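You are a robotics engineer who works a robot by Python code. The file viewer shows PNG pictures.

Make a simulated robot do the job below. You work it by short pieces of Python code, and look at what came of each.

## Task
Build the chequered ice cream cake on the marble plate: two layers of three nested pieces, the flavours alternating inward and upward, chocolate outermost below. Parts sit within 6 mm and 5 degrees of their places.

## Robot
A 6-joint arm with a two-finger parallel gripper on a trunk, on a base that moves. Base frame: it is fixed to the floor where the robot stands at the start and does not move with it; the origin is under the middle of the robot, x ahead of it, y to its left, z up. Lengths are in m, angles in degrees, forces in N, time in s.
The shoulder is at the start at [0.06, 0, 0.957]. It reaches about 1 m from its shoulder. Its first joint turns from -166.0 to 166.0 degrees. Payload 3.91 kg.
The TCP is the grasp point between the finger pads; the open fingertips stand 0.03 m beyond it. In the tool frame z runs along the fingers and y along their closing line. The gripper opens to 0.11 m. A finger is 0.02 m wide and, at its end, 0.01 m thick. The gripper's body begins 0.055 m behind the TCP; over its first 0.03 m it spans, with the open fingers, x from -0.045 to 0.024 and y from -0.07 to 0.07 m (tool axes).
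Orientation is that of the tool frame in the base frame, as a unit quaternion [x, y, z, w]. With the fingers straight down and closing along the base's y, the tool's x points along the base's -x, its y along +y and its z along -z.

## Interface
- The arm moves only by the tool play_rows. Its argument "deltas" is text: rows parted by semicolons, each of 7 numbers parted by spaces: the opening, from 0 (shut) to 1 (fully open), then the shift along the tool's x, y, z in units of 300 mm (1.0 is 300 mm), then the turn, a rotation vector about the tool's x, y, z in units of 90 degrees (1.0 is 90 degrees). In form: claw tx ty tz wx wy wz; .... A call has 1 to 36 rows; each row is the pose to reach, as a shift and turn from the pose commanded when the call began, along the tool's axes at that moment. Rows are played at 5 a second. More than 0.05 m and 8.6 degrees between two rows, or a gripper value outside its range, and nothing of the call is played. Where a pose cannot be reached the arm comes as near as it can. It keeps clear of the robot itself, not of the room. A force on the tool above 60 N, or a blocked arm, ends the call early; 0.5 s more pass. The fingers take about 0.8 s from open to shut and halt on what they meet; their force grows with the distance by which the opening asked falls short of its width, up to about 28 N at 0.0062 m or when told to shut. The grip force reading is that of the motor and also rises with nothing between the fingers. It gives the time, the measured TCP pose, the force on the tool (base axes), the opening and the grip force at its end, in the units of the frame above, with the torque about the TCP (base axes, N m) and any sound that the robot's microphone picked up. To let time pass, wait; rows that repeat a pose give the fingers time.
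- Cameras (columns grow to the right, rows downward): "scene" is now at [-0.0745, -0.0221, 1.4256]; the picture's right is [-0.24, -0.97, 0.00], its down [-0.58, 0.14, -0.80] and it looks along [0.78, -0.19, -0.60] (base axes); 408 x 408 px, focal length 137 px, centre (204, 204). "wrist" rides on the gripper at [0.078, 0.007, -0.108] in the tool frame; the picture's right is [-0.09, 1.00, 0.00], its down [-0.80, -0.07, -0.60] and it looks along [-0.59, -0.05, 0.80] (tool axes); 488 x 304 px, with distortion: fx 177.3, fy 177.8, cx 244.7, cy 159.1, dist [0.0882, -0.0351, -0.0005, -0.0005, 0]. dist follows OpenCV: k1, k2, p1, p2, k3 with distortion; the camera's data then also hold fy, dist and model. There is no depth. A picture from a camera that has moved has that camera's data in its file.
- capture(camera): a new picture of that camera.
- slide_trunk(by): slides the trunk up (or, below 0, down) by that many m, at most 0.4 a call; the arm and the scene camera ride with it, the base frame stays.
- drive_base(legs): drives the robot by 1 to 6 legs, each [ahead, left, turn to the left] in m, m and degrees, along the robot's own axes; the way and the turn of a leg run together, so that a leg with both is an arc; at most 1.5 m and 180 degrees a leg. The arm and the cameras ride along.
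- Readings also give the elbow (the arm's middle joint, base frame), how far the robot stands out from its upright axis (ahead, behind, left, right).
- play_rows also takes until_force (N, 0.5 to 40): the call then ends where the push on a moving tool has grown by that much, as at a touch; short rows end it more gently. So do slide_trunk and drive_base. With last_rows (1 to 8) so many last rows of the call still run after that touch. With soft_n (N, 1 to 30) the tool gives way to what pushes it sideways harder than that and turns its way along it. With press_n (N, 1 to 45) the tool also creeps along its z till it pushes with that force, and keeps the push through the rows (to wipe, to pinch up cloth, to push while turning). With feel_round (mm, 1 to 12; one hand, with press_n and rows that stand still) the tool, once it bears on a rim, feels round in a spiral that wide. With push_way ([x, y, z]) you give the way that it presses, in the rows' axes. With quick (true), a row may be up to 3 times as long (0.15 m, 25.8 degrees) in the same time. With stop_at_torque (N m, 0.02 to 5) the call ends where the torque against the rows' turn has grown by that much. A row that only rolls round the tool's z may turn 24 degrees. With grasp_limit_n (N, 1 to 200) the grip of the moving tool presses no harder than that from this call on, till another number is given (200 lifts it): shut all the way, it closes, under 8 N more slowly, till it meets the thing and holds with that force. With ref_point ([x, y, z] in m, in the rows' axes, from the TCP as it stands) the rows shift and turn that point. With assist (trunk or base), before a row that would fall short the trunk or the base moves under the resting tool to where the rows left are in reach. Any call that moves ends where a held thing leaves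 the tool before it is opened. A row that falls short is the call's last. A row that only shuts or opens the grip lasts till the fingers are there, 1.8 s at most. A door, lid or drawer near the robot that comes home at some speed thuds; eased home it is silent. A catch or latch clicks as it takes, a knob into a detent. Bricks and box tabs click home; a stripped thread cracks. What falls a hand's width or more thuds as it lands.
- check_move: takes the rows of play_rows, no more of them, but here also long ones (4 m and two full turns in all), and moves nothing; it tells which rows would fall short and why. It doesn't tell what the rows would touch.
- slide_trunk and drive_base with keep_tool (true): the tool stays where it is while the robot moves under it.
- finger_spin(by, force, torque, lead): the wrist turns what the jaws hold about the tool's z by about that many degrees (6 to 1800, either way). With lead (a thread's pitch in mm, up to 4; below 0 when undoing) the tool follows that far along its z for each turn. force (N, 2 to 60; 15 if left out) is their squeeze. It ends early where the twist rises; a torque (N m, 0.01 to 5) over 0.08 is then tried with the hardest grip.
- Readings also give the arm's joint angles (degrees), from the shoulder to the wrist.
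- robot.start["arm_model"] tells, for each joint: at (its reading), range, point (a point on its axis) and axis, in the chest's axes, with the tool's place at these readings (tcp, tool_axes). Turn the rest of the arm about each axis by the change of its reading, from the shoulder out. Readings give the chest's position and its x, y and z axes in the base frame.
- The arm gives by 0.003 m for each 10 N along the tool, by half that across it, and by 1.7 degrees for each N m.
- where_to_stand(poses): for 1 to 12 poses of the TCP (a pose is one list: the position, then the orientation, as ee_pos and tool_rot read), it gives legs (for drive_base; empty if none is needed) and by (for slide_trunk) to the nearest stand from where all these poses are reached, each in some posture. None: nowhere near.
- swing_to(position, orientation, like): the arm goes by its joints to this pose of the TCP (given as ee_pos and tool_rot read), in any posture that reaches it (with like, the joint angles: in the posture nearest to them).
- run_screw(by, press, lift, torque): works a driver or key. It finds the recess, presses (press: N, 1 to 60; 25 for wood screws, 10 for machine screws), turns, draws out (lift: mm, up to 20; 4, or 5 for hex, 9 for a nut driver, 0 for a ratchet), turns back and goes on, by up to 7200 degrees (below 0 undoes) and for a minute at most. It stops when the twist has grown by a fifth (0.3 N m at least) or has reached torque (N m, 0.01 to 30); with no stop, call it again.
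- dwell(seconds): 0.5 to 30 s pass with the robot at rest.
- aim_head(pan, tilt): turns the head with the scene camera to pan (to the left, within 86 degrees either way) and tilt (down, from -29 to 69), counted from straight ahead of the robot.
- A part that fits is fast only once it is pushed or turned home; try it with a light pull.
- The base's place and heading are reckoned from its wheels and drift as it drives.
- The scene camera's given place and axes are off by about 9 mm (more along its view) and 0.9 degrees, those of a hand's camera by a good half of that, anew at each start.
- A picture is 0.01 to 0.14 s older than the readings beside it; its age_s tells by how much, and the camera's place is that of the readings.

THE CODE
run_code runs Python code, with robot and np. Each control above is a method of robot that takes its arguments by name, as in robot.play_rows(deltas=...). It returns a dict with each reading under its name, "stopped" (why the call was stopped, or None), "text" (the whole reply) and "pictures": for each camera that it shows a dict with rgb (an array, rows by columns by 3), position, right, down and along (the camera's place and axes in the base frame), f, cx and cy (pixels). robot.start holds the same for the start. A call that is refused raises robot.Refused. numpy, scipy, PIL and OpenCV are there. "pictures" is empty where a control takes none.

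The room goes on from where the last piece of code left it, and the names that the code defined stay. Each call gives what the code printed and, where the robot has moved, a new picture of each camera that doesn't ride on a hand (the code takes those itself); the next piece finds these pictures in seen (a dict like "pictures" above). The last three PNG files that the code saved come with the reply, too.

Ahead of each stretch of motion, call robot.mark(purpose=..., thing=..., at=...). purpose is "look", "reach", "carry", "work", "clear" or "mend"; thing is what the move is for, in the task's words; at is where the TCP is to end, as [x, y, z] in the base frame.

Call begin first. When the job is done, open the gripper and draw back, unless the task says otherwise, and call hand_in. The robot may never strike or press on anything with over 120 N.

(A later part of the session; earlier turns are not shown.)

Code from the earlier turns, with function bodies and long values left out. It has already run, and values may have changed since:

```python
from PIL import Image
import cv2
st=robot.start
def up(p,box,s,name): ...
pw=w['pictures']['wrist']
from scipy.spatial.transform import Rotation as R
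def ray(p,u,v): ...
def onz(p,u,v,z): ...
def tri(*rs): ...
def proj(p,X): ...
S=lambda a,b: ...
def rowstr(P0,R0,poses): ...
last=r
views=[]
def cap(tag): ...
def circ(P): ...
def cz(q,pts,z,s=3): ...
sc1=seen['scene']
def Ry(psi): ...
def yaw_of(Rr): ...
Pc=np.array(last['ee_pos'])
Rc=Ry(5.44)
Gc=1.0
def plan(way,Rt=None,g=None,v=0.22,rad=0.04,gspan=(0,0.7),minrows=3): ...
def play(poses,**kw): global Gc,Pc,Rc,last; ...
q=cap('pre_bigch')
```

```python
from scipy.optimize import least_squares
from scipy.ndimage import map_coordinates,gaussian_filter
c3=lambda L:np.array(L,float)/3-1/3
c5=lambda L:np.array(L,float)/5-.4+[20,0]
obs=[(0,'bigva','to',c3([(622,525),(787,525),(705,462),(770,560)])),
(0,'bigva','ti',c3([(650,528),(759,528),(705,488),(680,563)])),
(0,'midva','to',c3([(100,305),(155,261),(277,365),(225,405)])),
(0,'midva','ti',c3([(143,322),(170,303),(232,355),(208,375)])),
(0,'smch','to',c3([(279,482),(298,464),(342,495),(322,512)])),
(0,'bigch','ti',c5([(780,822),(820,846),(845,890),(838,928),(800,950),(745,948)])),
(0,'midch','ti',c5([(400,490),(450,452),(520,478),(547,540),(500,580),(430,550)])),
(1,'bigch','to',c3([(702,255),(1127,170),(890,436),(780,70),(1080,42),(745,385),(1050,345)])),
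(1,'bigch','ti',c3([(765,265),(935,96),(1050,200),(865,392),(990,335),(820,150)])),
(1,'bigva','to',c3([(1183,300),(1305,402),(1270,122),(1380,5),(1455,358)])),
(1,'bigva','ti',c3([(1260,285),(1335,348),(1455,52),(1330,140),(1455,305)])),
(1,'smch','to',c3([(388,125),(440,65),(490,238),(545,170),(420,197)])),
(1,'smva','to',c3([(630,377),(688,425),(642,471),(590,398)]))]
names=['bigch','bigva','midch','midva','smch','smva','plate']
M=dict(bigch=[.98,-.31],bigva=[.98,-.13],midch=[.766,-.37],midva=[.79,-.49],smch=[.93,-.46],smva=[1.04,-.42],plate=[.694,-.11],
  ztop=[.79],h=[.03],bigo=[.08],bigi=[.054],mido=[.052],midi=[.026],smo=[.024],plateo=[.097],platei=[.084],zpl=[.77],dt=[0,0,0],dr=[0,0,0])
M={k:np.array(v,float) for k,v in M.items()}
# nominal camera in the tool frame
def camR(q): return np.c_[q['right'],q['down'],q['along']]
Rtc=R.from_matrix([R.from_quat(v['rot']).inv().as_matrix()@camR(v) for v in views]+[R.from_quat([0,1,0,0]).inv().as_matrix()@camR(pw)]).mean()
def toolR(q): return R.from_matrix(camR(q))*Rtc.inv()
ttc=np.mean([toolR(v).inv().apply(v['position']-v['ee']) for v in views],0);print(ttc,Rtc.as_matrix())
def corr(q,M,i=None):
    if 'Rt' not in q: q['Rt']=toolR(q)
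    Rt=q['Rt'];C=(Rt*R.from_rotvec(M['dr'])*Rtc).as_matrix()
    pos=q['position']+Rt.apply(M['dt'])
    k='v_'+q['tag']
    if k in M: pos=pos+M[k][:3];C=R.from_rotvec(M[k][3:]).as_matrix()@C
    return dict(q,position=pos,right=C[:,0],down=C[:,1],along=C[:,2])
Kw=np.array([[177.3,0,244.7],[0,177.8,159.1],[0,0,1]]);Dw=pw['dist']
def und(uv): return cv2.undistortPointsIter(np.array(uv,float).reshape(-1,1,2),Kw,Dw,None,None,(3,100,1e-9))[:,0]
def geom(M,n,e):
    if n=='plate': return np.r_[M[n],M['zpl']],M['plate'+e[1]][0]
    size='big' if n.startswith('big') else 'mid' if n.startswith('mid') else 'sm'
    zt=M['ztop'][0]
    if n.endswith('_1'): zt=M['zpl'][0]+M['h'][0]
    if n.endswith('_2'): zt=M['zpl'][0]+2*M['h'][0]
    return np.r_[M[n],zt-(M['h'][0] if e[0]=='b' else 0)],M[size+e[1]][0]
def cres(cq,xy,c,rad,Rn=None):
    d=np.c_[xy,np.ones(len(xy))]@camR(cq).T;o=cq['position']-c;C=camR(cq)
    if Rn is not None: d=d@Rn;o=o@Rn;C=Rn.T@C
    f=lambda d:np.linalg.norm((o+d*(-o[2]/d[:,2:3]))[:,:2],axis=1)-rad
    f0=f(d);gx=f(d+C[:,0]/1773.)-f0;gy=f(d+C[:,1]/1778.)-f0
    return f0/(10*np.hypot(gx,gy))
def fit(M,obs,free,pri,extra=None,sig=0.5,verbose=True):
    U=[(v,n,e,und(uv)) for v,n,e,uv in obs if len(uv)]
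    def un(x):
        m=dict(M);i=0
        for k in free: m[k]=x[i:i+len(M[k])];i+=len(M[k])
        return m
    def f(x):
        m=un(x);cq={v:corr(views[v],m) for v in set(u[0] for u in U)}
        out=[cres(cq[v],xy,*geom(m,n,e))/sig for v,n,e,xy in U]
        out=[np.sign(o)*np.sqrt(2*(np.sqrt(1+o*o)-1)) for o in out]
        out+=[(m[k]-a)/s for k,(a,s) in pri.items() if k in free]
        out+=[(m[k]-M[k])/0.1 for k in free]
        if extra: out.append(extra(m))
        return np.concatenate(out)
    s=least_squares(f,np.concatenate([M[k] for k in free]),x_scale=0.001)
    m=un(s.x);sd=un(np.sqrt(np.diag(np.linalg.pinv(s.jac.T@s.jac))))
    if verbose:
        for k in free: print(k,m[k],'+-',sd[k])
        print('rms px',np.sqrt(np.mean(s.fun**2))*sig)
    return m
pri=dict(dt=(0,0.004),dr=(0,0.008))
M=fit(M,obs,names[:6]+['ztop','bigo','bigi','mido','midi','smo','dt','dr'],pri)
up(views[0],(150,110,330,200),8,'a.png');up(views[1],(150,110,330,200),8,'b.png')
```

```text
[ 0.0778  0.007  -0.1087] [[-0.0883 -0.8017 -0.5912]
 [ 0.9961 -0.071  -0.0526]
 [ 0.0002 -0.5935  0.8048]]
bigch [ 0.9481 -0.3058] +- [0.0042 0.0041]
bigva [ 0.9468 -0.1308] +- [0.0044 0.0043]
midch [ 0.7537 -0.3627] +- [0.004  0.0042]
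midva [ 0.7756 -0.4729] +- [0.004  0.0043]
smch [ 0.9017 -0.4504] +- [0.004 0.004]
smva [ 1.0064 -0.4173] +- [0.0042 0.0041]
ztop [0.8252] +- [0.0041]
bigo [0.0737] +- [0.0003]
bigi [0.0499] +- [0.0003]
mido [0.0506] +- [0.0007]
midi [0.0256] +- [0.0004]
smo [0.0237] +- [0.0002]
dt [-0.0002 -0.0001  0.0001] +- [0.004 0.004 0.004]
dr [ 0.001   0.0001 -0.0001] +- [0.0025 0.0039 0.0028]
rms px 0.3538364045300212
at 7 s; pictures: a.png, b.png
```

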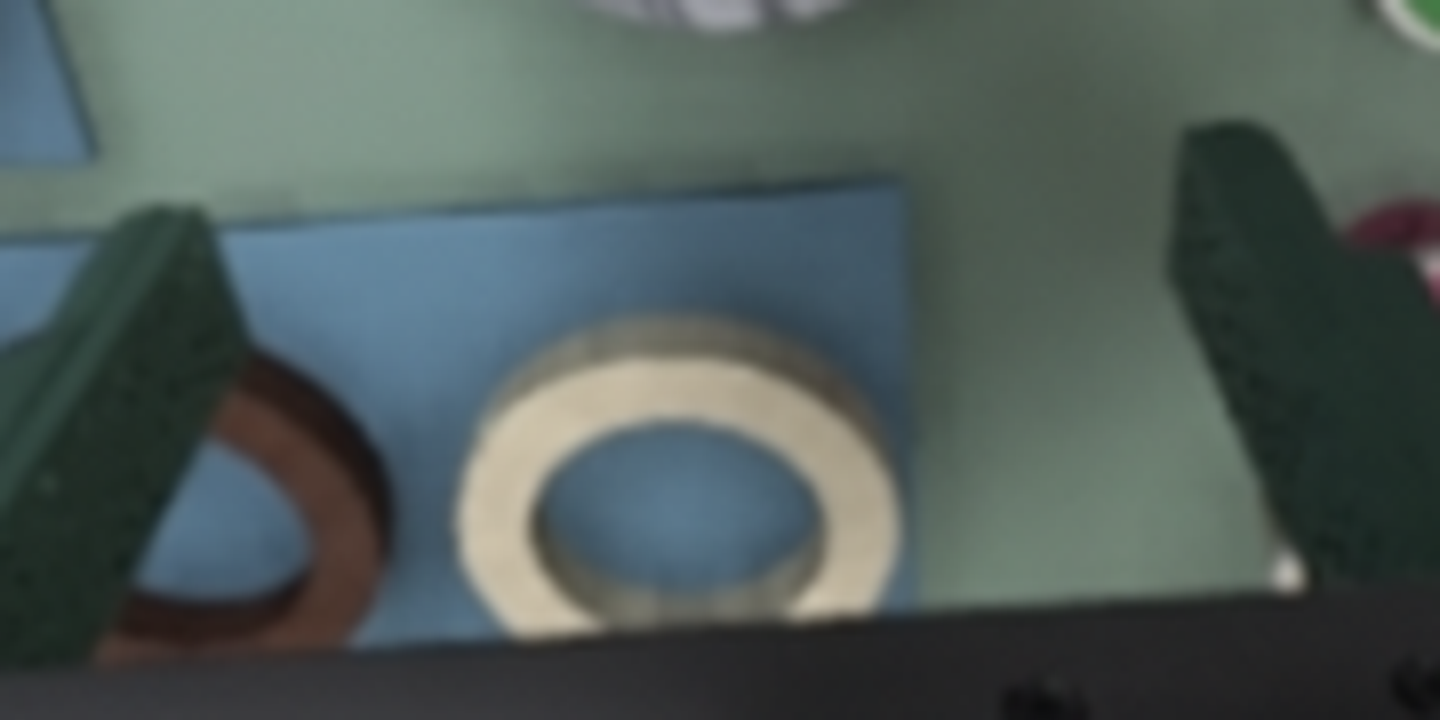

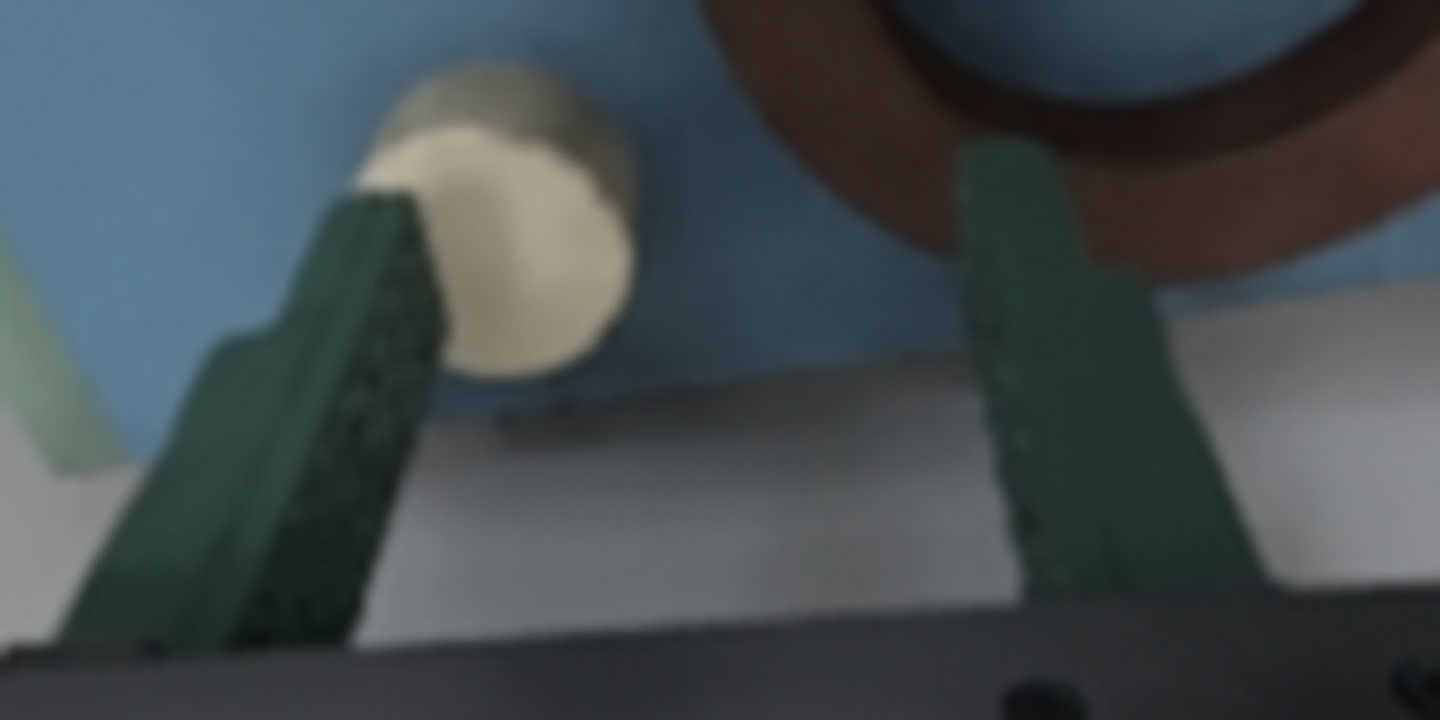

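```python
c8=lambda L:np.array(L,float)/8-7/16+[150,110]
ftX=np.array([[.01,-.055,.03],[-.01,-.055,.03],[.01,.055,.03],[-.01,.055,.03],[.01,-.0304,.03],[-.01,-.0304,.03],[.01,.0304,.03]])
ftU=c8([(203,204),(252,345),(1183,126),(1167,272),(412,188),(450,330),(958,141)])
def toolcam(m):
    C=(R.from_rotvec(m['dr'])*Rtc).as_matrix()
    return dict(pw,position=ttc+m['dt'],right=C[:,0],down=C[:,1],along=C[:,2])
def extra(m): return ((proj(toolcam(m),ftX)-ftU)/0.4).ravel()
M=fit(M,obs,names[:6]+['ztop','bigo','bigi','mido','midi','smo','dt','dr'],pri,extra)
print(extra(M)*0.4)
def gmask(q,M):
    m=np.zeros((304,488),np.uint8);tc=toolcam(M);g=q['gap']/2
    cv2.fillPoly(m,[np.array([(30,304),(75,240),(82,228),(108,190),(360,178),(380,215),(420,304)])],1)
    for s in(-1,1):
        for (t,z1,z0) in [(.0105,.03,-.055),(.017,0.002,-.055)]:
            X=[[x,s*y,z] for x in(-.01,.01) for y in(g,g+t) for z in(z1,z0)]
            cv2.fillConvexPoly(m,cv2.convexHull(proj(tc,X).round().astype(np.int32)),1)
    return cv2.dilate(m,np.ones((7,7),np.uint8))
def inside(M,n,X,eps):
    c,ro=geom(M,n,'to');ri=geom(M,n,'ti')[1] if not n.startswith('sm') else -1
    rr=np.linalg.norm(X[...,:2]-c[:2],axis=-1)
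    return (rr<ro-eps)&(rr>ri+eps)&(X[...,2]<c[2]-eps)&(X[...,2]>c[2]-M['h'][0])
def edges(vi,M,objs,es=('to','ti','bo','bi'),w=2.0,N=72,thr=5,mask=None,occ=None):
    q=views[vi];cq=corr(q,M);gm=gmask(q,M)
    if mask is not None: gm=gm|mask
    im=q['rgb'].astype(float);out=[]
    for n in objs:
        cur={}
        for e in ('to','ti','bo','bi'):
            if n.startswith('sm') and e[1]=='i': continue
            if n=='plate' and e[0]=='b': continue
            c,rad=geom(M,n,e);a=np.linspace(0,2*np.pi,N,endpoint=False)
            f=lambda a:c+rad*np.c_[np.cos(a),np.sin(a),0*a]
            X=f(a);uv=proj(cq,X);t=proj(cq,f(a+.01))-uv;t/=np.linalg.norm(t,axis=1)[:,None];nr=np.c_[-t[:,1],t[:,0]]
            d=cq['position']-X;d/=np.linalg.norm(d,axis=1)[:,None]
            Y=X[:,None]+d[:,None]*np.linspace(.002,.12,60)[None,:,None]
            vis=~np.any([inside(M,k,Y,0.0001 if k==n else -0.0005).any(1) for k in (occ or objs) if k!='plate']+[np.zeros(N,bool)],0)
            vis&=(uv[:,0]>5)&(uv[:,0]<482)&(uv[:,1]>5)&(uv[:,1]<298)&(-d@cq['along']>0.5)
            cur[e]=(uv,nr,vis)
        for e,(uv,nr,vis) in cur.items():
            if e not in es: continue
            pts=[];oe=('b' if e[0]=='t' else 't')+e[1]
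            for i in np.where(vis)[0]:
                if gm[int(uv[i,1]),int(uv[i,0])]: continue
                if oe in cur and cur[oe][2][i] and abs((cur[oe][0][i]-uv[i])@nr[i])<3.5: continue
                s=np.arange(-w-.5,w+.51,.1);L=uv[i]+s[:,None]*nr[i]
                pr=np.stack([map_coordinates(q.setdefault('sp%d'%k,None) if q.get('sp%d'%k) is not None else q.__setitem__('sp%d'%k,__import__('scipy').ndimage.spline_filter(im[...,k])) or q['sp%d'%k],[L[:,1],L[:,0]],order=3,prefilter=False) for k in range(3)],1)
                if n=='plate' and e=='ti':
                    g=-pr.mean(1)[5:-5];g=g-max(g[0],g[-1])
                else: g=np.linalg.norm(pr[10:]-pr[:-10],axis=1)
                j=g.argmax()
                if 0<j<len(g)-1 and g[j]>thr: pts.append(L[j+5])
            if pts: out.append((vi,n,e,np.array(pts)))
    return out
def draw(vi,M,objs,ob,name,s=3):
    q=views[vi];cq=corr(q,M);im=cv2.resize(q['rgb'],None,fx=s,fy=s,interpolation=cv2.INTER_CUBIC)
    for n in objs:
        for e in('to','ti'):
            if n.startswith('sm') and e[1]=='i': continue
            c,rad=geom(M,n,e);a=np.linspace(0,2*np.pi,120);X=c+rad*np.c_[np.cos(a),np.sin(a),0*a]
            for u in proj(cq,X):
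                if abs(u).max()<2000: cv2.circle(im,tuple(((u+.5)*s-.5).round().astype(int).tolist()),0,(255,255,0),-1)
    for v,n,e,uv in ob:
        if v==vi:
            for u in uv: cv2.circle(im,tuple(((u+.5)*s-.5).round().astype(int).tolist()),1,(255,0,0) if e[0]=='t' else (0,255,0),-1)
    Image.fromarray(im).save(name)
M['zpl']=M['ztop']-0.022
cq=corr(views[0],M);cc=cz(cq,[(715,8),(572,180),(858,180),(725,341)],M['zpl'][0])[0];M['plate']=cc[:2];M['plateo']=cc[2:]
M['platei']=cz(cq,[(712,36),(590,185),(841,185),(725,323)],M['zpl'][0])[0][2:]
for it in range(2):
    ob=edges(0,M,names)+edges(1,M,['bigch','bigva','smch','smva'],w=2.5)
    M=fit(M,ob,names+['ztop','h','bigo','bigi','mido','midi','smo','plateo','platei','dt','dr'],pri,extra,verbose=it==1)
print(extra(M)*0.4)
draw(0,M,names,ob,'a.png');draw(1,M,['bigch','bigva','smch','smva'],ob,'b.png')
```

```text
bigch [ 0.9433 -0.2972] +- [0.0005 0.0004]
bigva [ 0.942  -0.1221] +- [0.0007 0.0009]
midch [ 0.7484 -0.3536] +- [0.0009 0.0012]
midva [ 0.7702 -0.4633] +- [0.001  0.0015]
smch [ 0.8968 -0.4414] +- [0.0004 0.0006]
smva [ 1.0014 -0.4086] +- [0.0008 0.0007]
ztop [0.8307] +- [0.0008]
bigo [0.0737] +- [0.0003]
bigi [0.0499] +- [0.0003]
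mido [0.0504] +- [0.0006]
midi [0.0255] +- [0.0004]
smo [0.0236] +- [0.0002]
dt [ 0.0054  0.008  -0.0048] +- [0.0005 0.0004 0.0005]
dr [-0.0012 -0.0037 -0.0002] +- [0.0022 0.0032 0.0019]
rms px 0.3988175184835184
[-0.6242 -0.4298  0.1041  0.2035 -0.0253 -0.4766 -0.0174  0.7815  0.4022
 -0.3931  0.5542  0.2622 -0.2591  0.1162]
bigch [ 0.9428 -0.2977] +- [0.0003 0.0002]
bigva [ 0.9412 -0.1237] +- [0.0004 0.0003]
midch [ 0.7477 -0.354 ] +- [0.0003 0.0004]
midva [ 0.7692 -0.4641] +- [0.0003 0.0005]
smch [ 0.8965 -0.4419] +- [0.0003 0.0003]
smva [ 1.     -0.4101] +- [0.0003 0.0002]
plate [ 0.6821 -0.1098] +- [0.0004 0.0003]
ztop [0.8316] +- [0.0005]
h [0.0243] +- [0.0001]
bigo [0.0737] +- [0.0001]
bigi [0.0501] +- [0.0001]
mido [0.0487] +- [0.0001]
midi [0.0251] +- [0.0001]
smo [0.0237] +- [0.0001]
plateo [0.0893] +- [0.0002]
platei [0.0772] +- [0.0001]
dt [ 0.0049  0.0082 -0.0051] +- [0.0003 0.0002 0.0004]
dr [-0.0003 -0.0002  0.0005] +- [0.0007 0.0013 0.0008]
rms px 0.2694641583519131
[-0.6034 -0.4338  0.1132  0.2307 -0.0385 -0.5029  0.0021  0.8002  0.3984
 -0.4007  0.5507  0.2886 -0.2819  0.0965]
at 7 s; pictures: a.png, b.png
```

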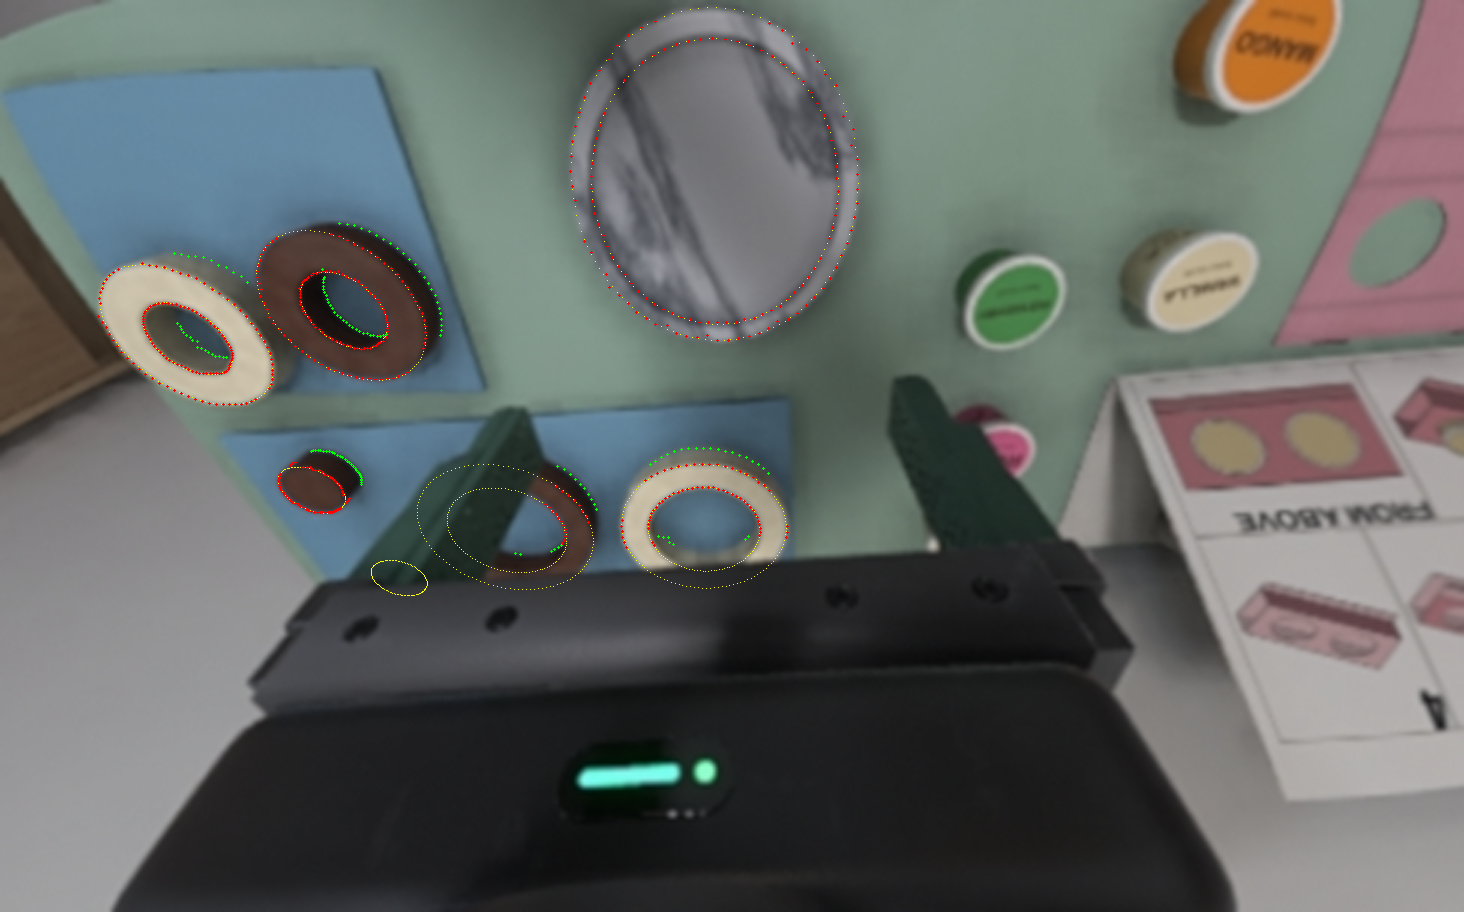

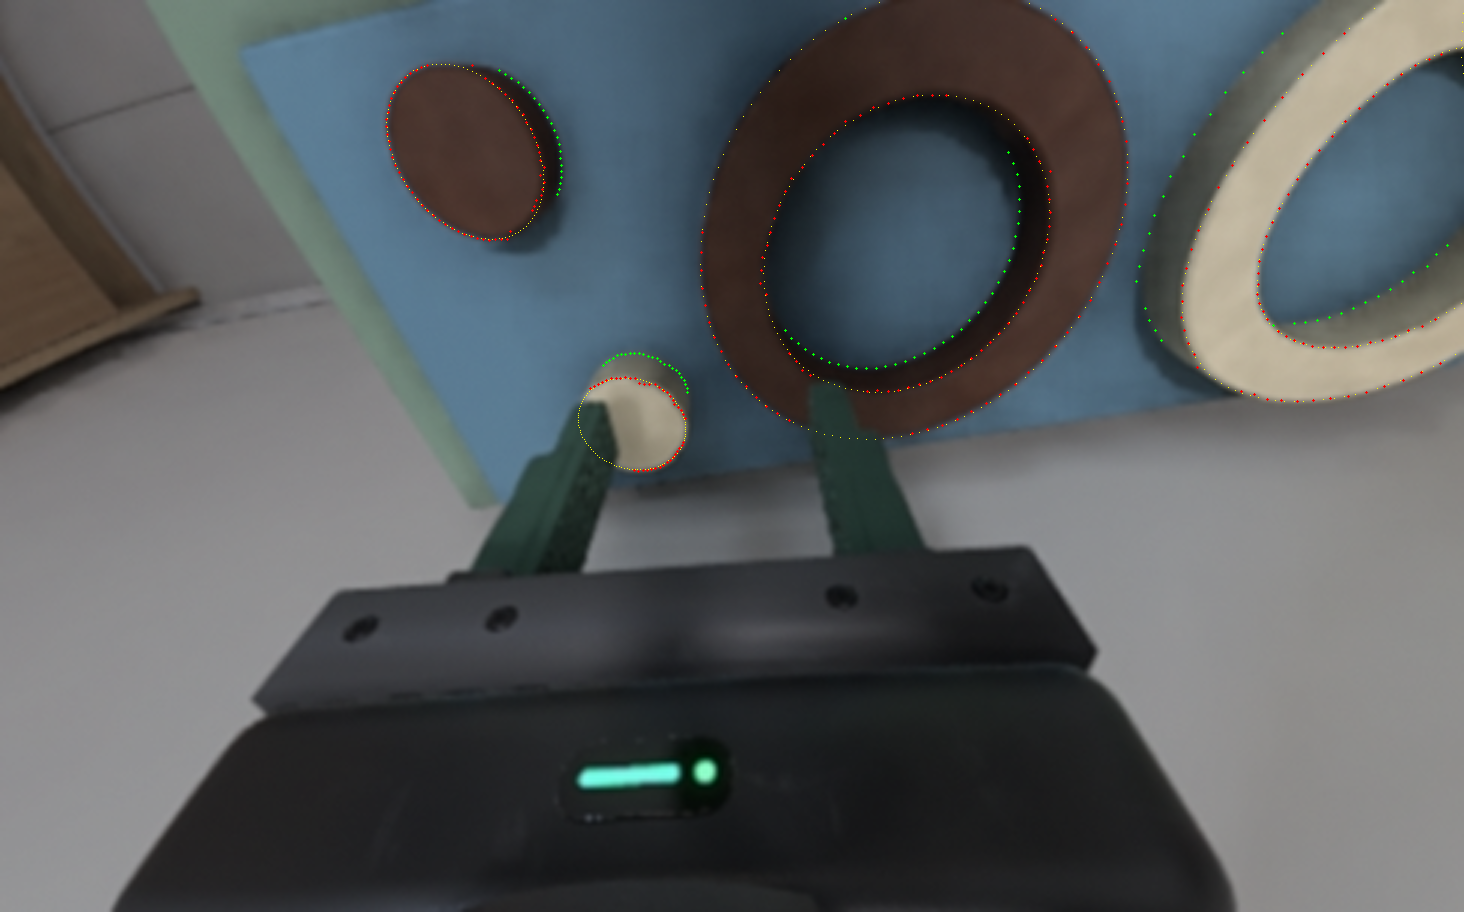

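```python
off=np.array([0.001,0,0.0005])   # command minus reading
tgt=np.r_[M['bigch']+[0,-0.0619],0.8415]
robot.mark(purpose='reach',thing='large chocolate ring',at=tgt.tolist())
r=play(plan([tgt+off+[0,0,0.04],tgt+off],Ry(0),0.42,v=0.12))
q=cap('at_bigch')
free=names+['ztop','h','bigo','bigi','mido','midi','smo','plateo','platei','dt','dr']
def addview(i):
    k='v_'+views[i]['tag'];M[k]=np.zeros(6);pri[k]=(0,np.array([.0005]*3+[.0012]*3));return k
vk=[addview(i) for i in range(3)]
ob2=edges(2,M,['bigch','bigva','smch','smva'],w=3,N=120)
m2=fit(M,ob2,['bigch','ztop'],pri)
draw(2,M,['bigch','bigva','smch','smva'],ob2,'w.png')
```

```text
t 8.2 ee [0.9404, -0.3588, 0.8417] err [-0.0034  0.0008 -0.0003] rot err [-0.23  0.11 -0.11] F [-0.9, -0.9, 0.2] T [-0.05, 0.02, -0.02] gap 0.0466 grip 0.0
   joints allow a turn about the tool's z of: [160.0, -170.0]
bigch [ 0.943  -0.2981] +- [0. 0.]
ztop [0.831] +- [0.]
rms px 0.5047275013725078
at 8 s; pictures: scene, w.png
```

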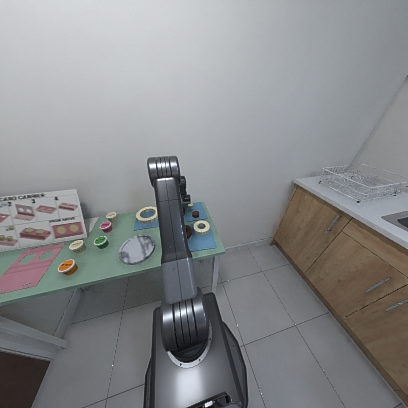

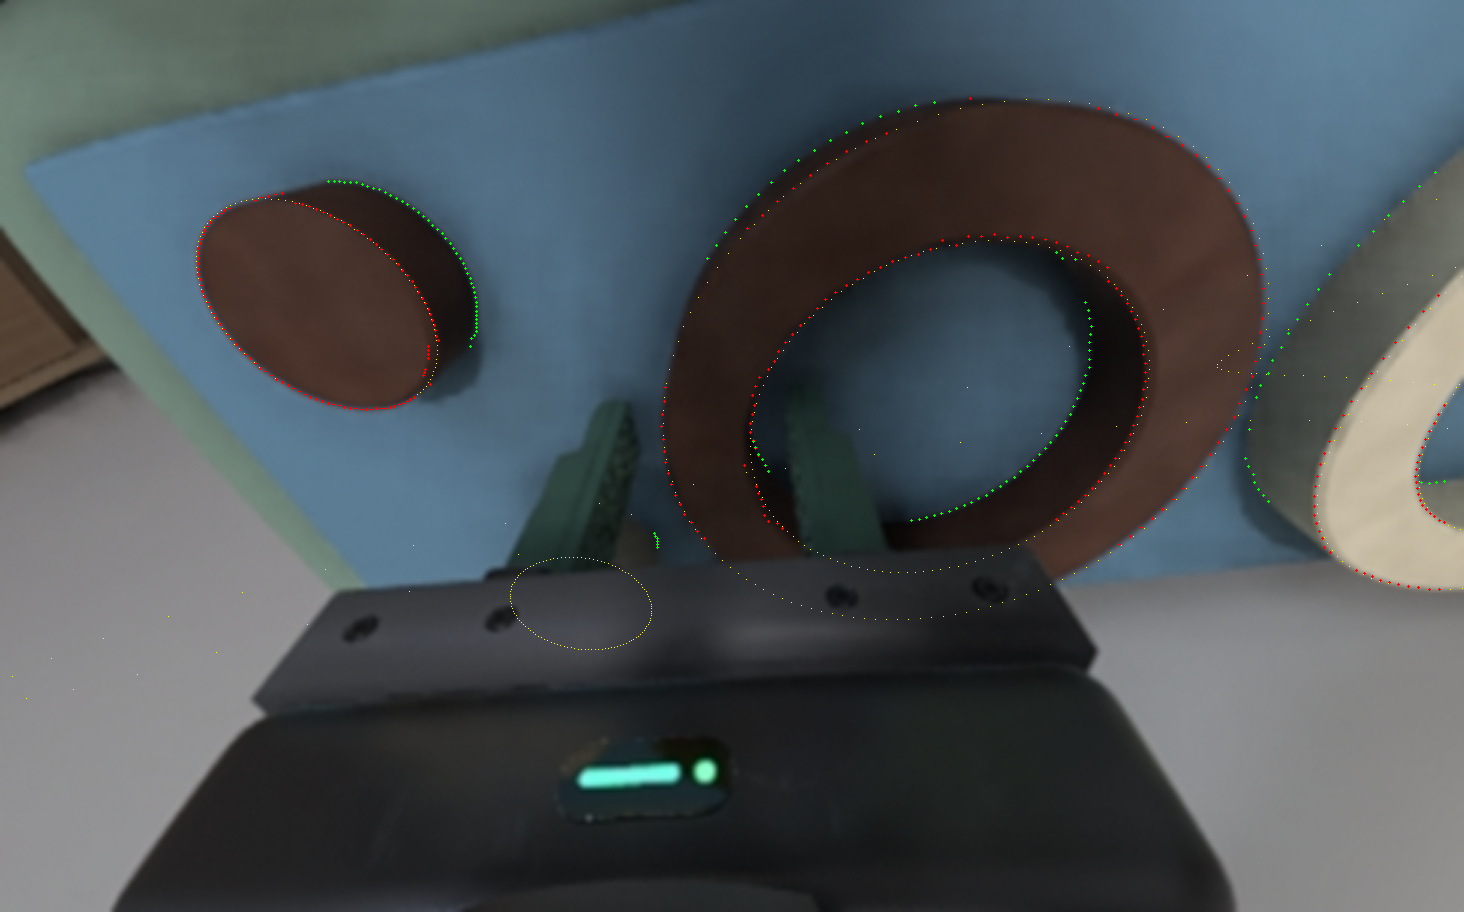

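```python
P=Pc+[0.0025,-0.001,0]
r=play([(0.3,P,Rc),(0,P,Rc),(0,P,Rc)],grasp_limit_n=20)
q=cap('grip_bigch')
ob2=edges(3,M,['bigch'],w=4,N=120)
m2=fit(M,ob2,['bigch','ztop'],pri)
```

```text
t 10.1 ee [0.9439, -0.3609, 0.8432] err [-0.0024 -0.0003  0.0012] rot err [-0.23  0.   -0.11] F [-0.2, -0.3, -0.5] T [0.06, 0.04, -0.02] gap 0.0239 grip 16.5
   mean force: [-0.17, 0.04, 0.05]
   joints allow a turn about the tool's z of: [160.0, -170.0]
bigch [ 0.9443 -0.2989] +- [0.0001 0.0001]
ztop [0.8308] +- [0.0001]
rms px 0.7760035850990793
at 10 s; pictures: scene, w.png
```

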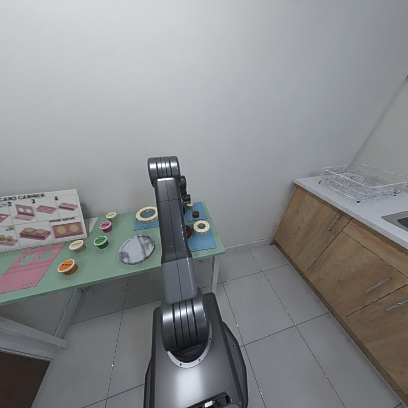

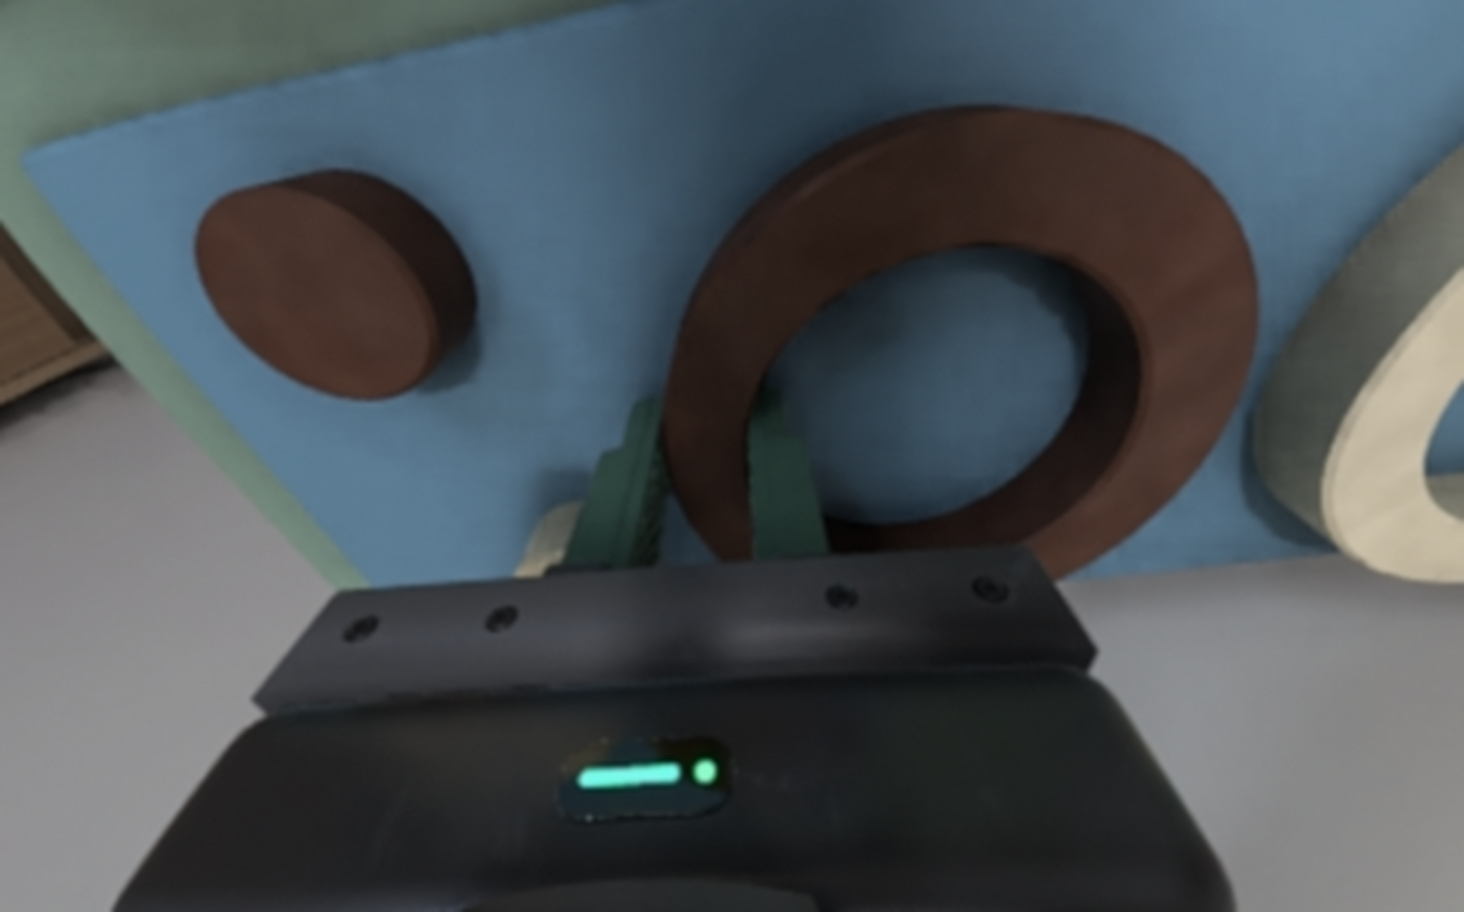

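```python
off=np.array([0.002,0,0])
Rt=Ry(30);tgt=np.r_[M['plate'],0.885]-Rt.apply([0,0.062,0])
robot.mark(purpose='carry',thing='large chocolate ring',at=[tgt[0],tgt[1],0.848])
r=play(plan([Pc+[0,0,0.075],tgt+off+[0,0,0.03],tgt+off],Rt,v=0.2,rad=0.035))
q=cap('over_plate')
```

```text
t 13.8 ee [0.7132, -0.1628, 0.8855] err [-0.0019  0.0007  0.0005] rot err [-0.03  0.11 -0.09] F [0.0, 0.0, -1.0] T [-0.07, -0.05, -0.01] gap 0.0239 grip 16.5
   joints allow a turn about the tool's z of: [160.0, -170.0]
at 14 s; pictures: scene, w.png
```

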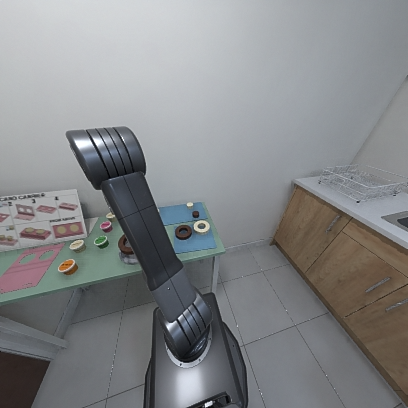

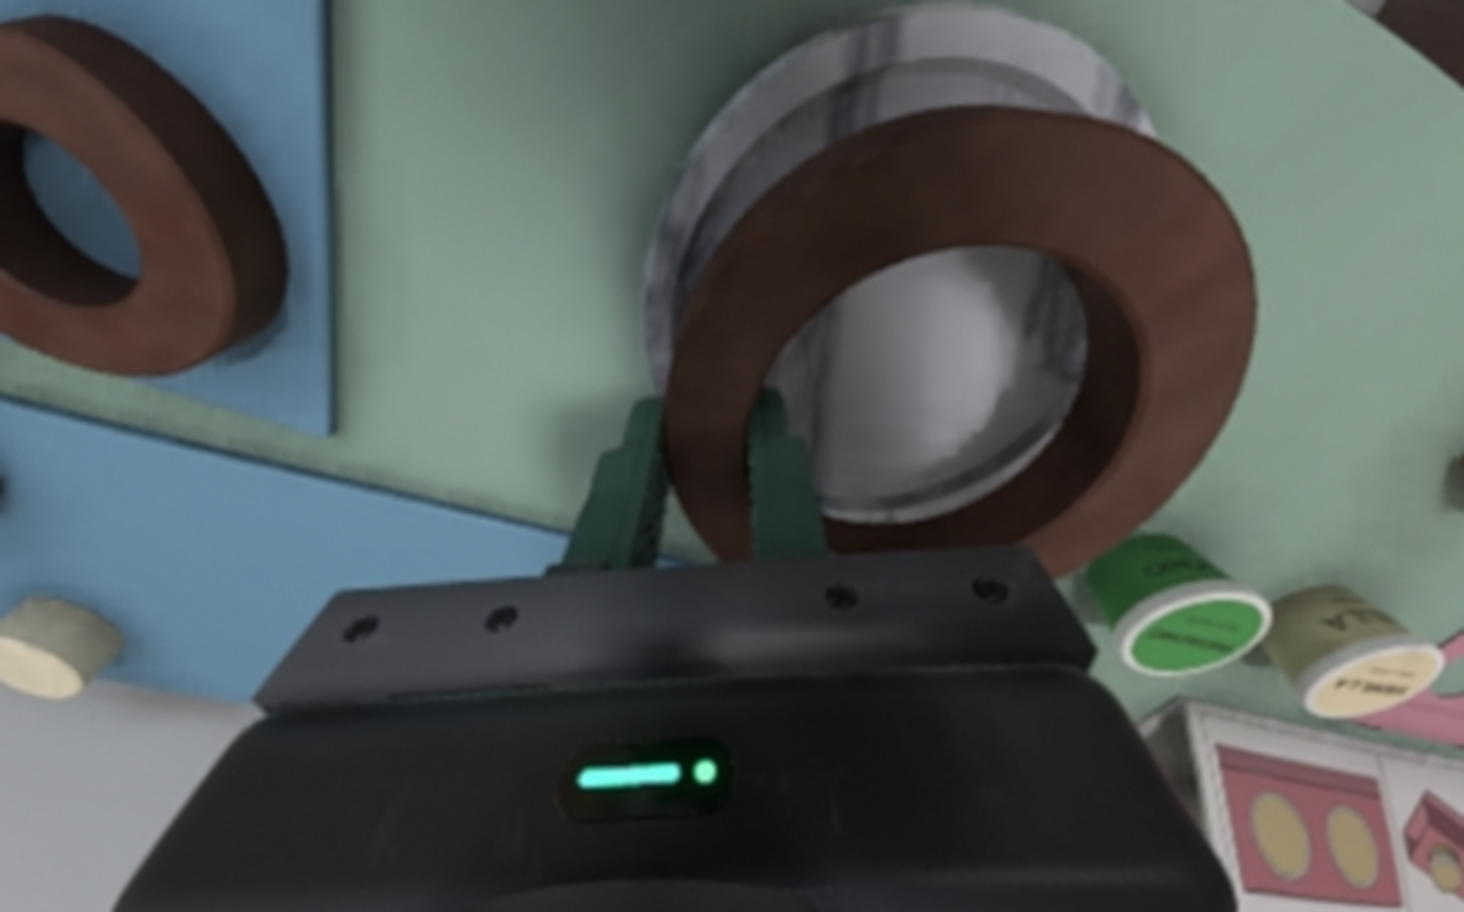

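```python
def heldfit(vi,size,c0,w=3,es=('to','ti','bo','bi'),tilt=True,show=None):
    q=views[vi];cq=corr(q,M);Rt=q['Rt'];tcp=cq['position']-Rt.apply(ttc+M['dt'])
    m=dict(M);n=size+'H';c=tcp+Rt.apply(c0);x=np.r_[c,0,0]
    for it in range(3):
        m[n]=x[:2];m['ztop']=x[2:3]
        o=edges(vi,m,[n],es=es,w=w if it==0 else 2,N=120);U=[(e,und(uv)) for _,_,e,uv in o]
        def f(x):
            Rn=R.from_rotvec([x[3],x[4],0]).as_matrix()
            return np.concatenate([cres(cq,xy,x[:3]-(Rn[:,2]*M['h'][0] if e[0]=='b' else 0),M[size+e[1]][0],Rn) for e,xy in U]+[x[3:]*(1 if tilt else 1e4)])
        s=least_squares(f,x,loss='soft_l1',f_scale=.5,x_scale=.001);x=s.x
    ct=Rt.inv().apply(x[:3]-tcp)
    print('held top centre world',x[:3],'tool',ct,'tilt',np.degrees(x[3:]),'rms',np.sqrt(np.mean(s.fun**2)),len(s.fun))
    if show: draw(vi,m,[n],o,show)
    return x,ct
def heldmask(vi,size,c):
    cq=corr(views[vi],M);a=np.linspace(0,2*np.pi,60);ring=(M[size+'o'][0]+.002)*np.c_[np.cos(a),np.sin(a),0*a]
    m=np.zeros((304,488),np.uint8)
    cv2.fillConvexPoly(m,cv2.convexHull(proj(cq,np.r_[c+ring,c+ring-[0,0,M['h'][0]]]).round().astype(np.int32)),1);return m
heldfit(3,'big',[0,.062,.012])
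x,ct=heldfit(4,'big',[0,.062,.012])
hm=heldmask(4,'big',x[:3])
vk.append(addview(4))
man=[(4,'plate','to',c3([(645,280),(690,155),(780,58),(940,3),(1060,32),(1130,92),(652,375)]))]
M=fit(M,ob+man,['plate','zpl','plateo','platei'],pri)
ob4=edges(4,M,['plate'],es=('to',),N=150,mask=hm)+edges(4,M,['midch','smva'],w=3)
allob=ob+ob2+ob4
M=fit(M,allob,free+['zpl']+vk,pri,extra)
draw(4,M,['plate','midch','smva'],ob4,'w.png');up(q,(200,0,400,180),6,'a.png')
```

```text
held top centre world [ 0.9451 -0.299   0.8305] tool [-0.0018  0.0616  0.0107] tilt [ 0.0444 -0.1002] rms 0.40510223976237497 181
held top centre world [ 0.6847 -0.1085  0.8753] tool [-0.0017  0.0616  0.0111] tilt [ 0.2703 -0.1875] rms 0.23575744251186612 178
plate [ 0.6809 -0.1096] +- [0.0002 0.0001]
zpl [0.8152] +- [0.001]
plateo [0.0878] +- [0.0003]
platei [0.0758] +- [0.0002]
rms px 0.2713224180860738
bigch [ 0.9446 -0.2983] +- [0.0003 0.0002]
bigva [ 0.9428 -0.123 ] +- [0.0005 0.0004]
midch [ 0.7485 -0.3556] +- [0.0003 0.0004]
midva [ 0.7702 -0.4663] +- [0.0004 0.0005]
smch [ 0.898  -0.4436] +- [0.0004 0.0003]
smva [ 1.0021 -0.4115] +- [0.0004 0.0003]
plate [ 0.6813 -0.1095] +- [0.0005 0.0005]
ztop [0.8302] +- [0.0005]
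h [0.0247] +- [0.0001]
bigo [0.0742] +- [0.0001]
bigi [0.0505] +- [0.0001]
mido [0.0491] +- [0.0001]
midi [0.0254] +- [0.0001]
smo [0.0239] +- [0.0001]
plateo [0.0893] +- [0.0003]
platei [0.0772] +- [0.0003]
dt [ 0.0045  0.0078 -0.0057] +- [0.0003 0.0002 0.0004]
dr [-0.0025  0.0044 -0.0007] +- [0.001  0.0013 0.0015]
zpl [0.8102] +- [0.0012]
v_stand [-0.      0.0004  0.0013 -0.0012 -0.0016  0.0005] +- [0.0004 0.0004 0.0004 0.0009 0.0009 0.0008]
v_pre_bigch [ 0.0014 -0.0008 -0.0005 -0.0014 -0.0023 -0.0005] +- [0.0002 0.0002 0.0002 0.0009 0.001  0.0009]
v_at_bigch [ 0.  0. -0.  0. -0.  0.] +- [0.0005 0.0005 0.0005 0.0012 0.0012 0.0012]
v_over_plate [ 0.001  -0.0011 -0.0001 -0.0007 -0.0003 -0.0014] +- [0.0003 0.0004 0.0004 0.001  0.0009 0.0008]
rms px 0.3823513646082869
at 14 s; pictures: w.png, a.png
```

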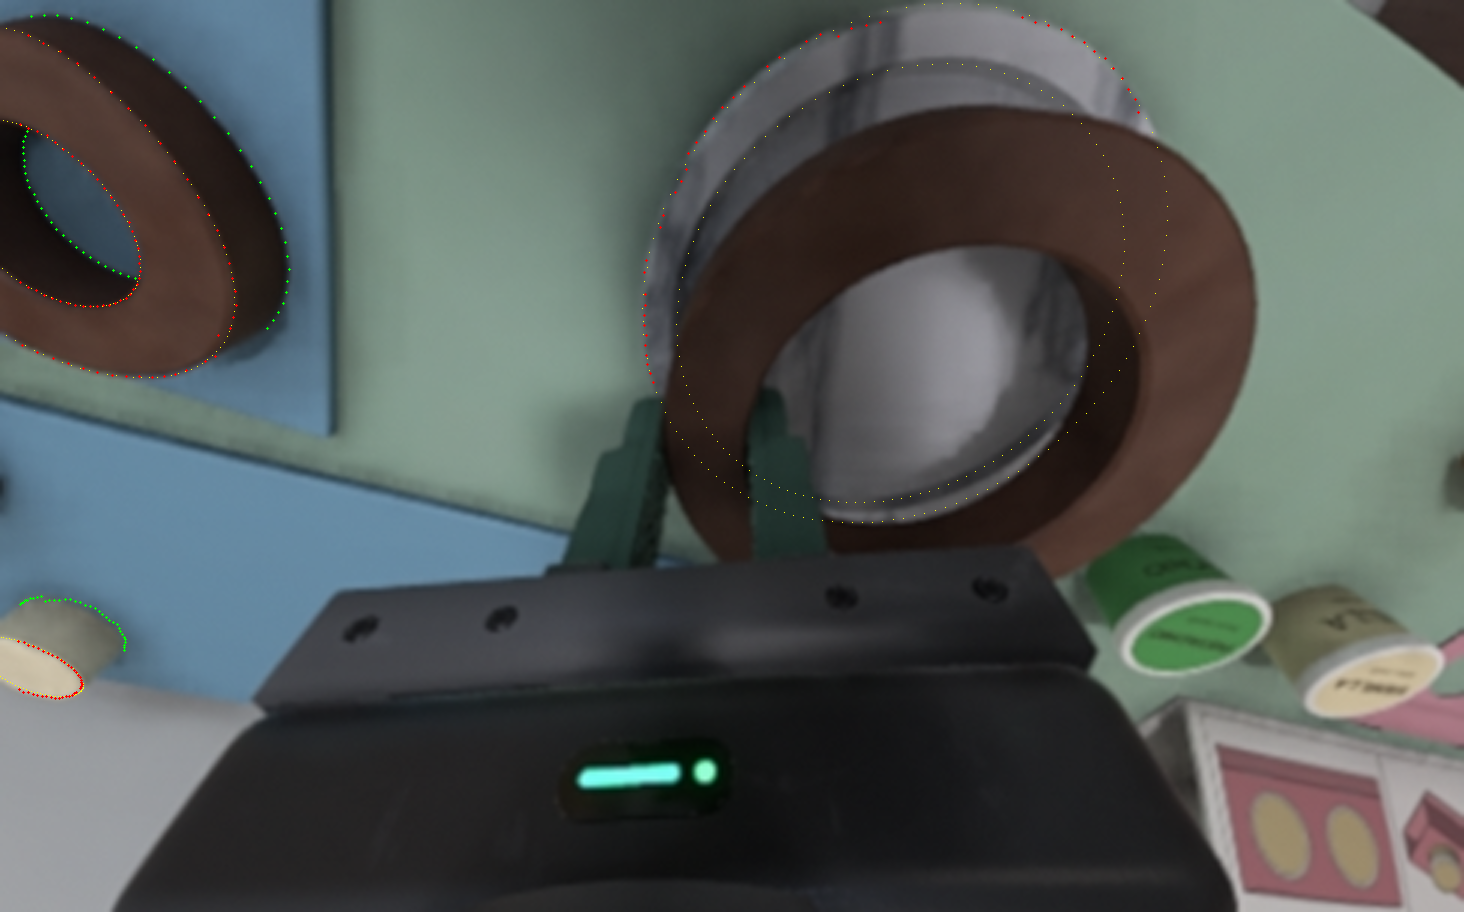

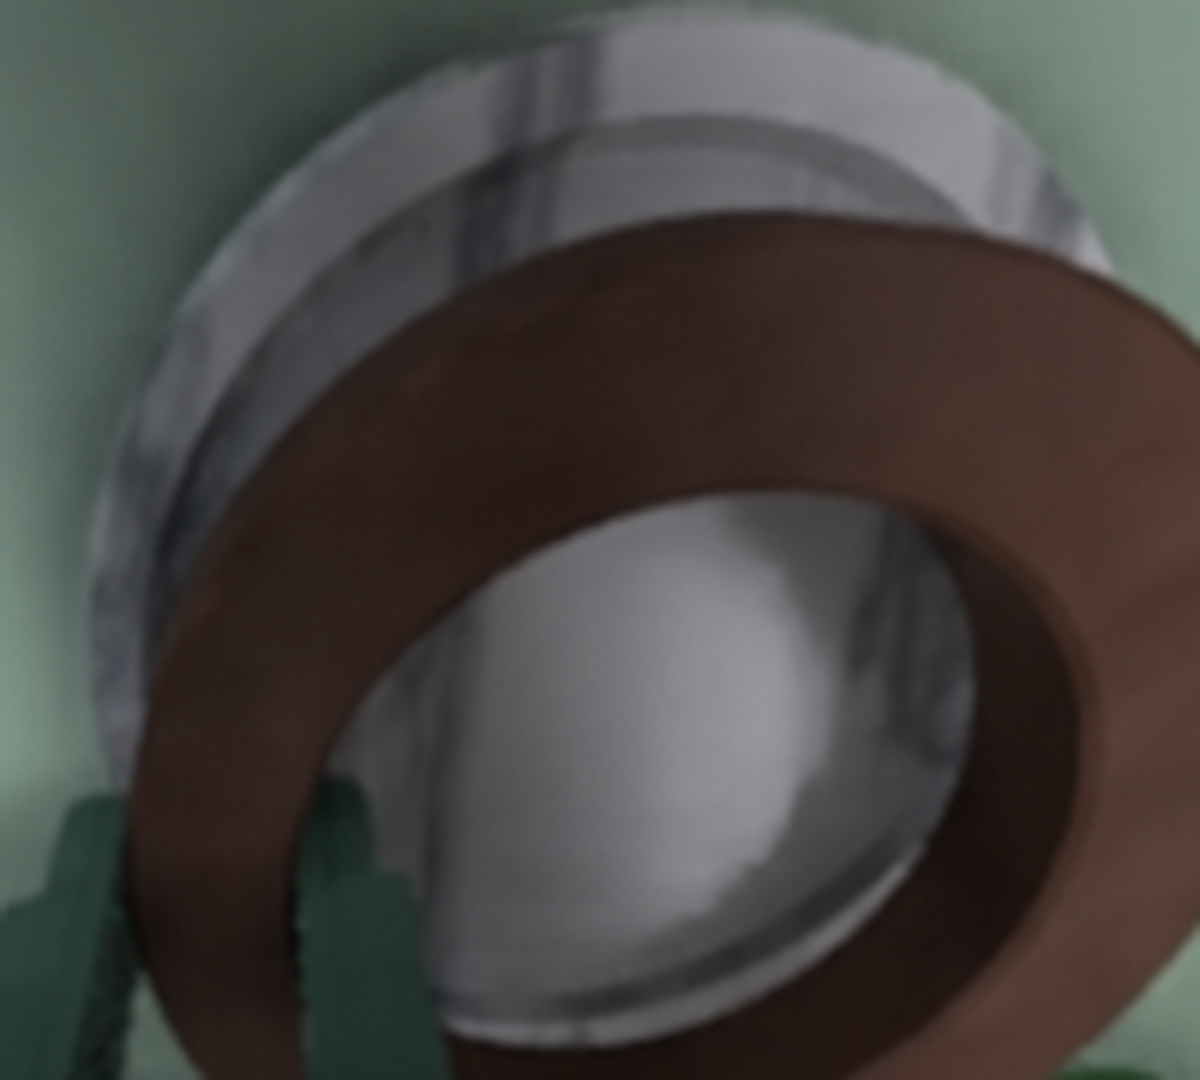

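```python
ob2=edges(2,M,['bigch','bigva','smch'],w=3,N=100)
allob=ob+ob2+ob4
M=fit(M,allob,free+['zpl']+vk,pri,extra)
x,ct=heldfit(4,'big',[0,.062,.012])
cq=corr(views[4],M)
c6=lambda L:np.array(L,float)/6-5/12+[200,0]
lipt=c6([(145,600),(180,465),(270,315),(420,190),(600,122),(720,113),(870,150),(965,215),(500,1020),(620,1016),(760,965),(860,897)])
lipb=c6([(600,156),(720,148),(850,178),(500,187),(520,997),(620,991),(760,937),(850,870)])
for z in (0.806,0.809,0.812,0.815):
    print(z,circ([onz(cq,*u,z) for u in lipt]),circ([onz(cq,*u,z) for u in lipb]),circ([onz(cq,*u,z) for u in ob4[0][3]]))
```

```text
bigch [ 0.9428 -0.2976] +- [0.0005 0.0004]
bigva [ 0.9411 -0.1231] +- [0.0006 0.0005]
midch [ 0.7473 -0.3544] +- [0.0004 0.0004]
midva [ 0.7689 -0.4647] +- [0.0005 0.0006]
smch [ 0.8962 -0.4422] +- [0.0005 0.0005]
smva [ 1.     -0.4104] +- [0.0006 0.0005]
plate [ 0.6807 -0.1092] +- [0.0005 0.0005]
ztop [0.8308] +- [0.0006]
h [0.0247] +- [0.0001]
bigo [0.0739] +- [0.0001]
bigi [0.0503] +- [0.0001]
mido [0.0489] +- [0.0001]
midi [0.0253] +- [0.0001]
smo [0.0238] +- [0.0001]
plateo [0.0891] +- [0.0003]
platei [0.077] +- [0.0003]
dt [ 0.0045  0.0081 -0.0055] +- [0.0003 0.0002 0.0004]
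dr [-0.0012  0.0033  0.0009] +- [0.0009 0.0012 0.0017]
zpl [0.8103] +- [0.0012]
v_stand [-0.0002  0.0005  0.0007 -0.0002 -0.0002  0.0008] +- [0.0004 0.0004 0.0004 0.0009 0.0009 0.0008]
v_pre_bigch [-0.     -0.     -0.0006 -0.0006 -0.0007  0.0003] +- [0.0004 0.0004 0.0003 0.0009 0.001  0.0008]
v_at_bigch [-0.0004  0.0004  0.      0.      0.0008 -0.0004] +- [0.0004 0.0004 0.0003 0.0008 0.001  0.0008]
v_over_plate [ 0.0006 -0.0008 -0.0001  0.0001  0.0007 -0.0008] +- [0.0004 0.0004 0.0004 0.001  0.0009 0.0008]
rms px 0.32532133587681955
held top centre world [ 0.6854 -0.109   0.875 ] tool [-0.0019  0.0618  0.0112] tilt [ 0.2816 -0.0514] rms 0.2784808785145562 177
0.806 (array([ 0.6833, -0.1052,  0.0827]), np.float64(0.0005321418837028325)) (array([ 0.6815, -0.1059,  0.077 ]), np.float64(0.0004955646319014476)) (array([ 0.6817, -0.1074,  0.0909]), np.float64(0.0007942166691909641))
0.809 (array([ 0.6825, -0.1065,  0.0814]), np.float64(0.0005239224926773586)) (array([ 0.6808, -0.1072,  0.0758]), np.float64(0.0004879102081232849)) (array([ 0.681 , -0.1087,  0.0895]), np.float64(0.0007819493067394318))
0.812 (array([ 0.6818, -0.1079,  0.0801]), np.float64(0.0005157031016519245)) (array([ 0.6801, -0.1085,  0.0746]), np.float64(0.0004802557843451066)) (array([ 0.6802, -0.11  ,  0.0881]), np.float64(0.0007696819442879262))
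0.815 (array([ 0.6811, -0.1092,  0.0788]), np.float64(0.0005074837106264574)) (array([ 0.6794, -0.1099,  0.0734]), np.float64(0.00047260136056690214)) (array([ 0.6795, -0.1114,  0.0867]), np.float64(0.0007574145818364134))
at 14 s; pictures: none, as the robot has not moved
```

```python
d=np.array([-0.0049,0.0002,0])
robot.mark(purpose='carry',thing='large chocolate ring',at=(np.array(last['ee_pos'])+d+[0,0,-0.039]).tolist())
Pb=Pc.copy()
ps=[(0,Pc+d*min(1,(i+1)/3)+[0,0,-z],Rc) for i,z in enumerate([.004,.008,.013,.018,.023,.028,.032,.035,.037,.039,.0405,.042,.0435,.045])]
r=play(ps,until_force=4)
print(Pb)
q=cap('set_bigch')
x,ct=heldfit(5,'big',ct)
```

```text
clock: 16.5
ee_pos: [0.7081, -0.1637, 0.8477]
tool_rot: [-0.258, 0.966, 0.0, -0.001]
force: [0.6, 0.0, -0.4]
wrist_torque: [-0.1, -0.06, 0.0]
finger_gap: 0.0239
grip_force: 16.3
joint angles: [-28.7, 35.4, 0.0, 97.8, 0.2, 46.8, 4.2]
elbow: [0.4851, -0.2385, 1.3348]
joints allow a turn about the tool's z of: [160.0, -170.0]
trunk travel left (down, up): [-0.372, 0.168]
robot x, y, heading: [0.2525, -0.3623, 5.3]
stands out: [0.524, 0.28, 0.28, 0.28]
chest position: [0.2521, -0.3617, 0.956]
chest axes: [[0.9955, 0.0949, -0.001], [-0.0949, 0.9955, -0.0007], [0.0009, 0.0008, 1.0]]
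head pan, tilt: [-13.7, 36.8]
stopped in row 11: the force on the tool changed by as much as was asked; the commanded pose now lies on the row's line, as far along as the tool got
[ 0.7151 -0.1635  0.885 ]
held top centre world [ 0.6793 -0.1098  0.8366] tool [-0.0019  0.0616  0.0108] tilt [-0.2224 -0.0433] rms 0.4460002701458774 167
at 17 s; pictures: scene, w.png
```

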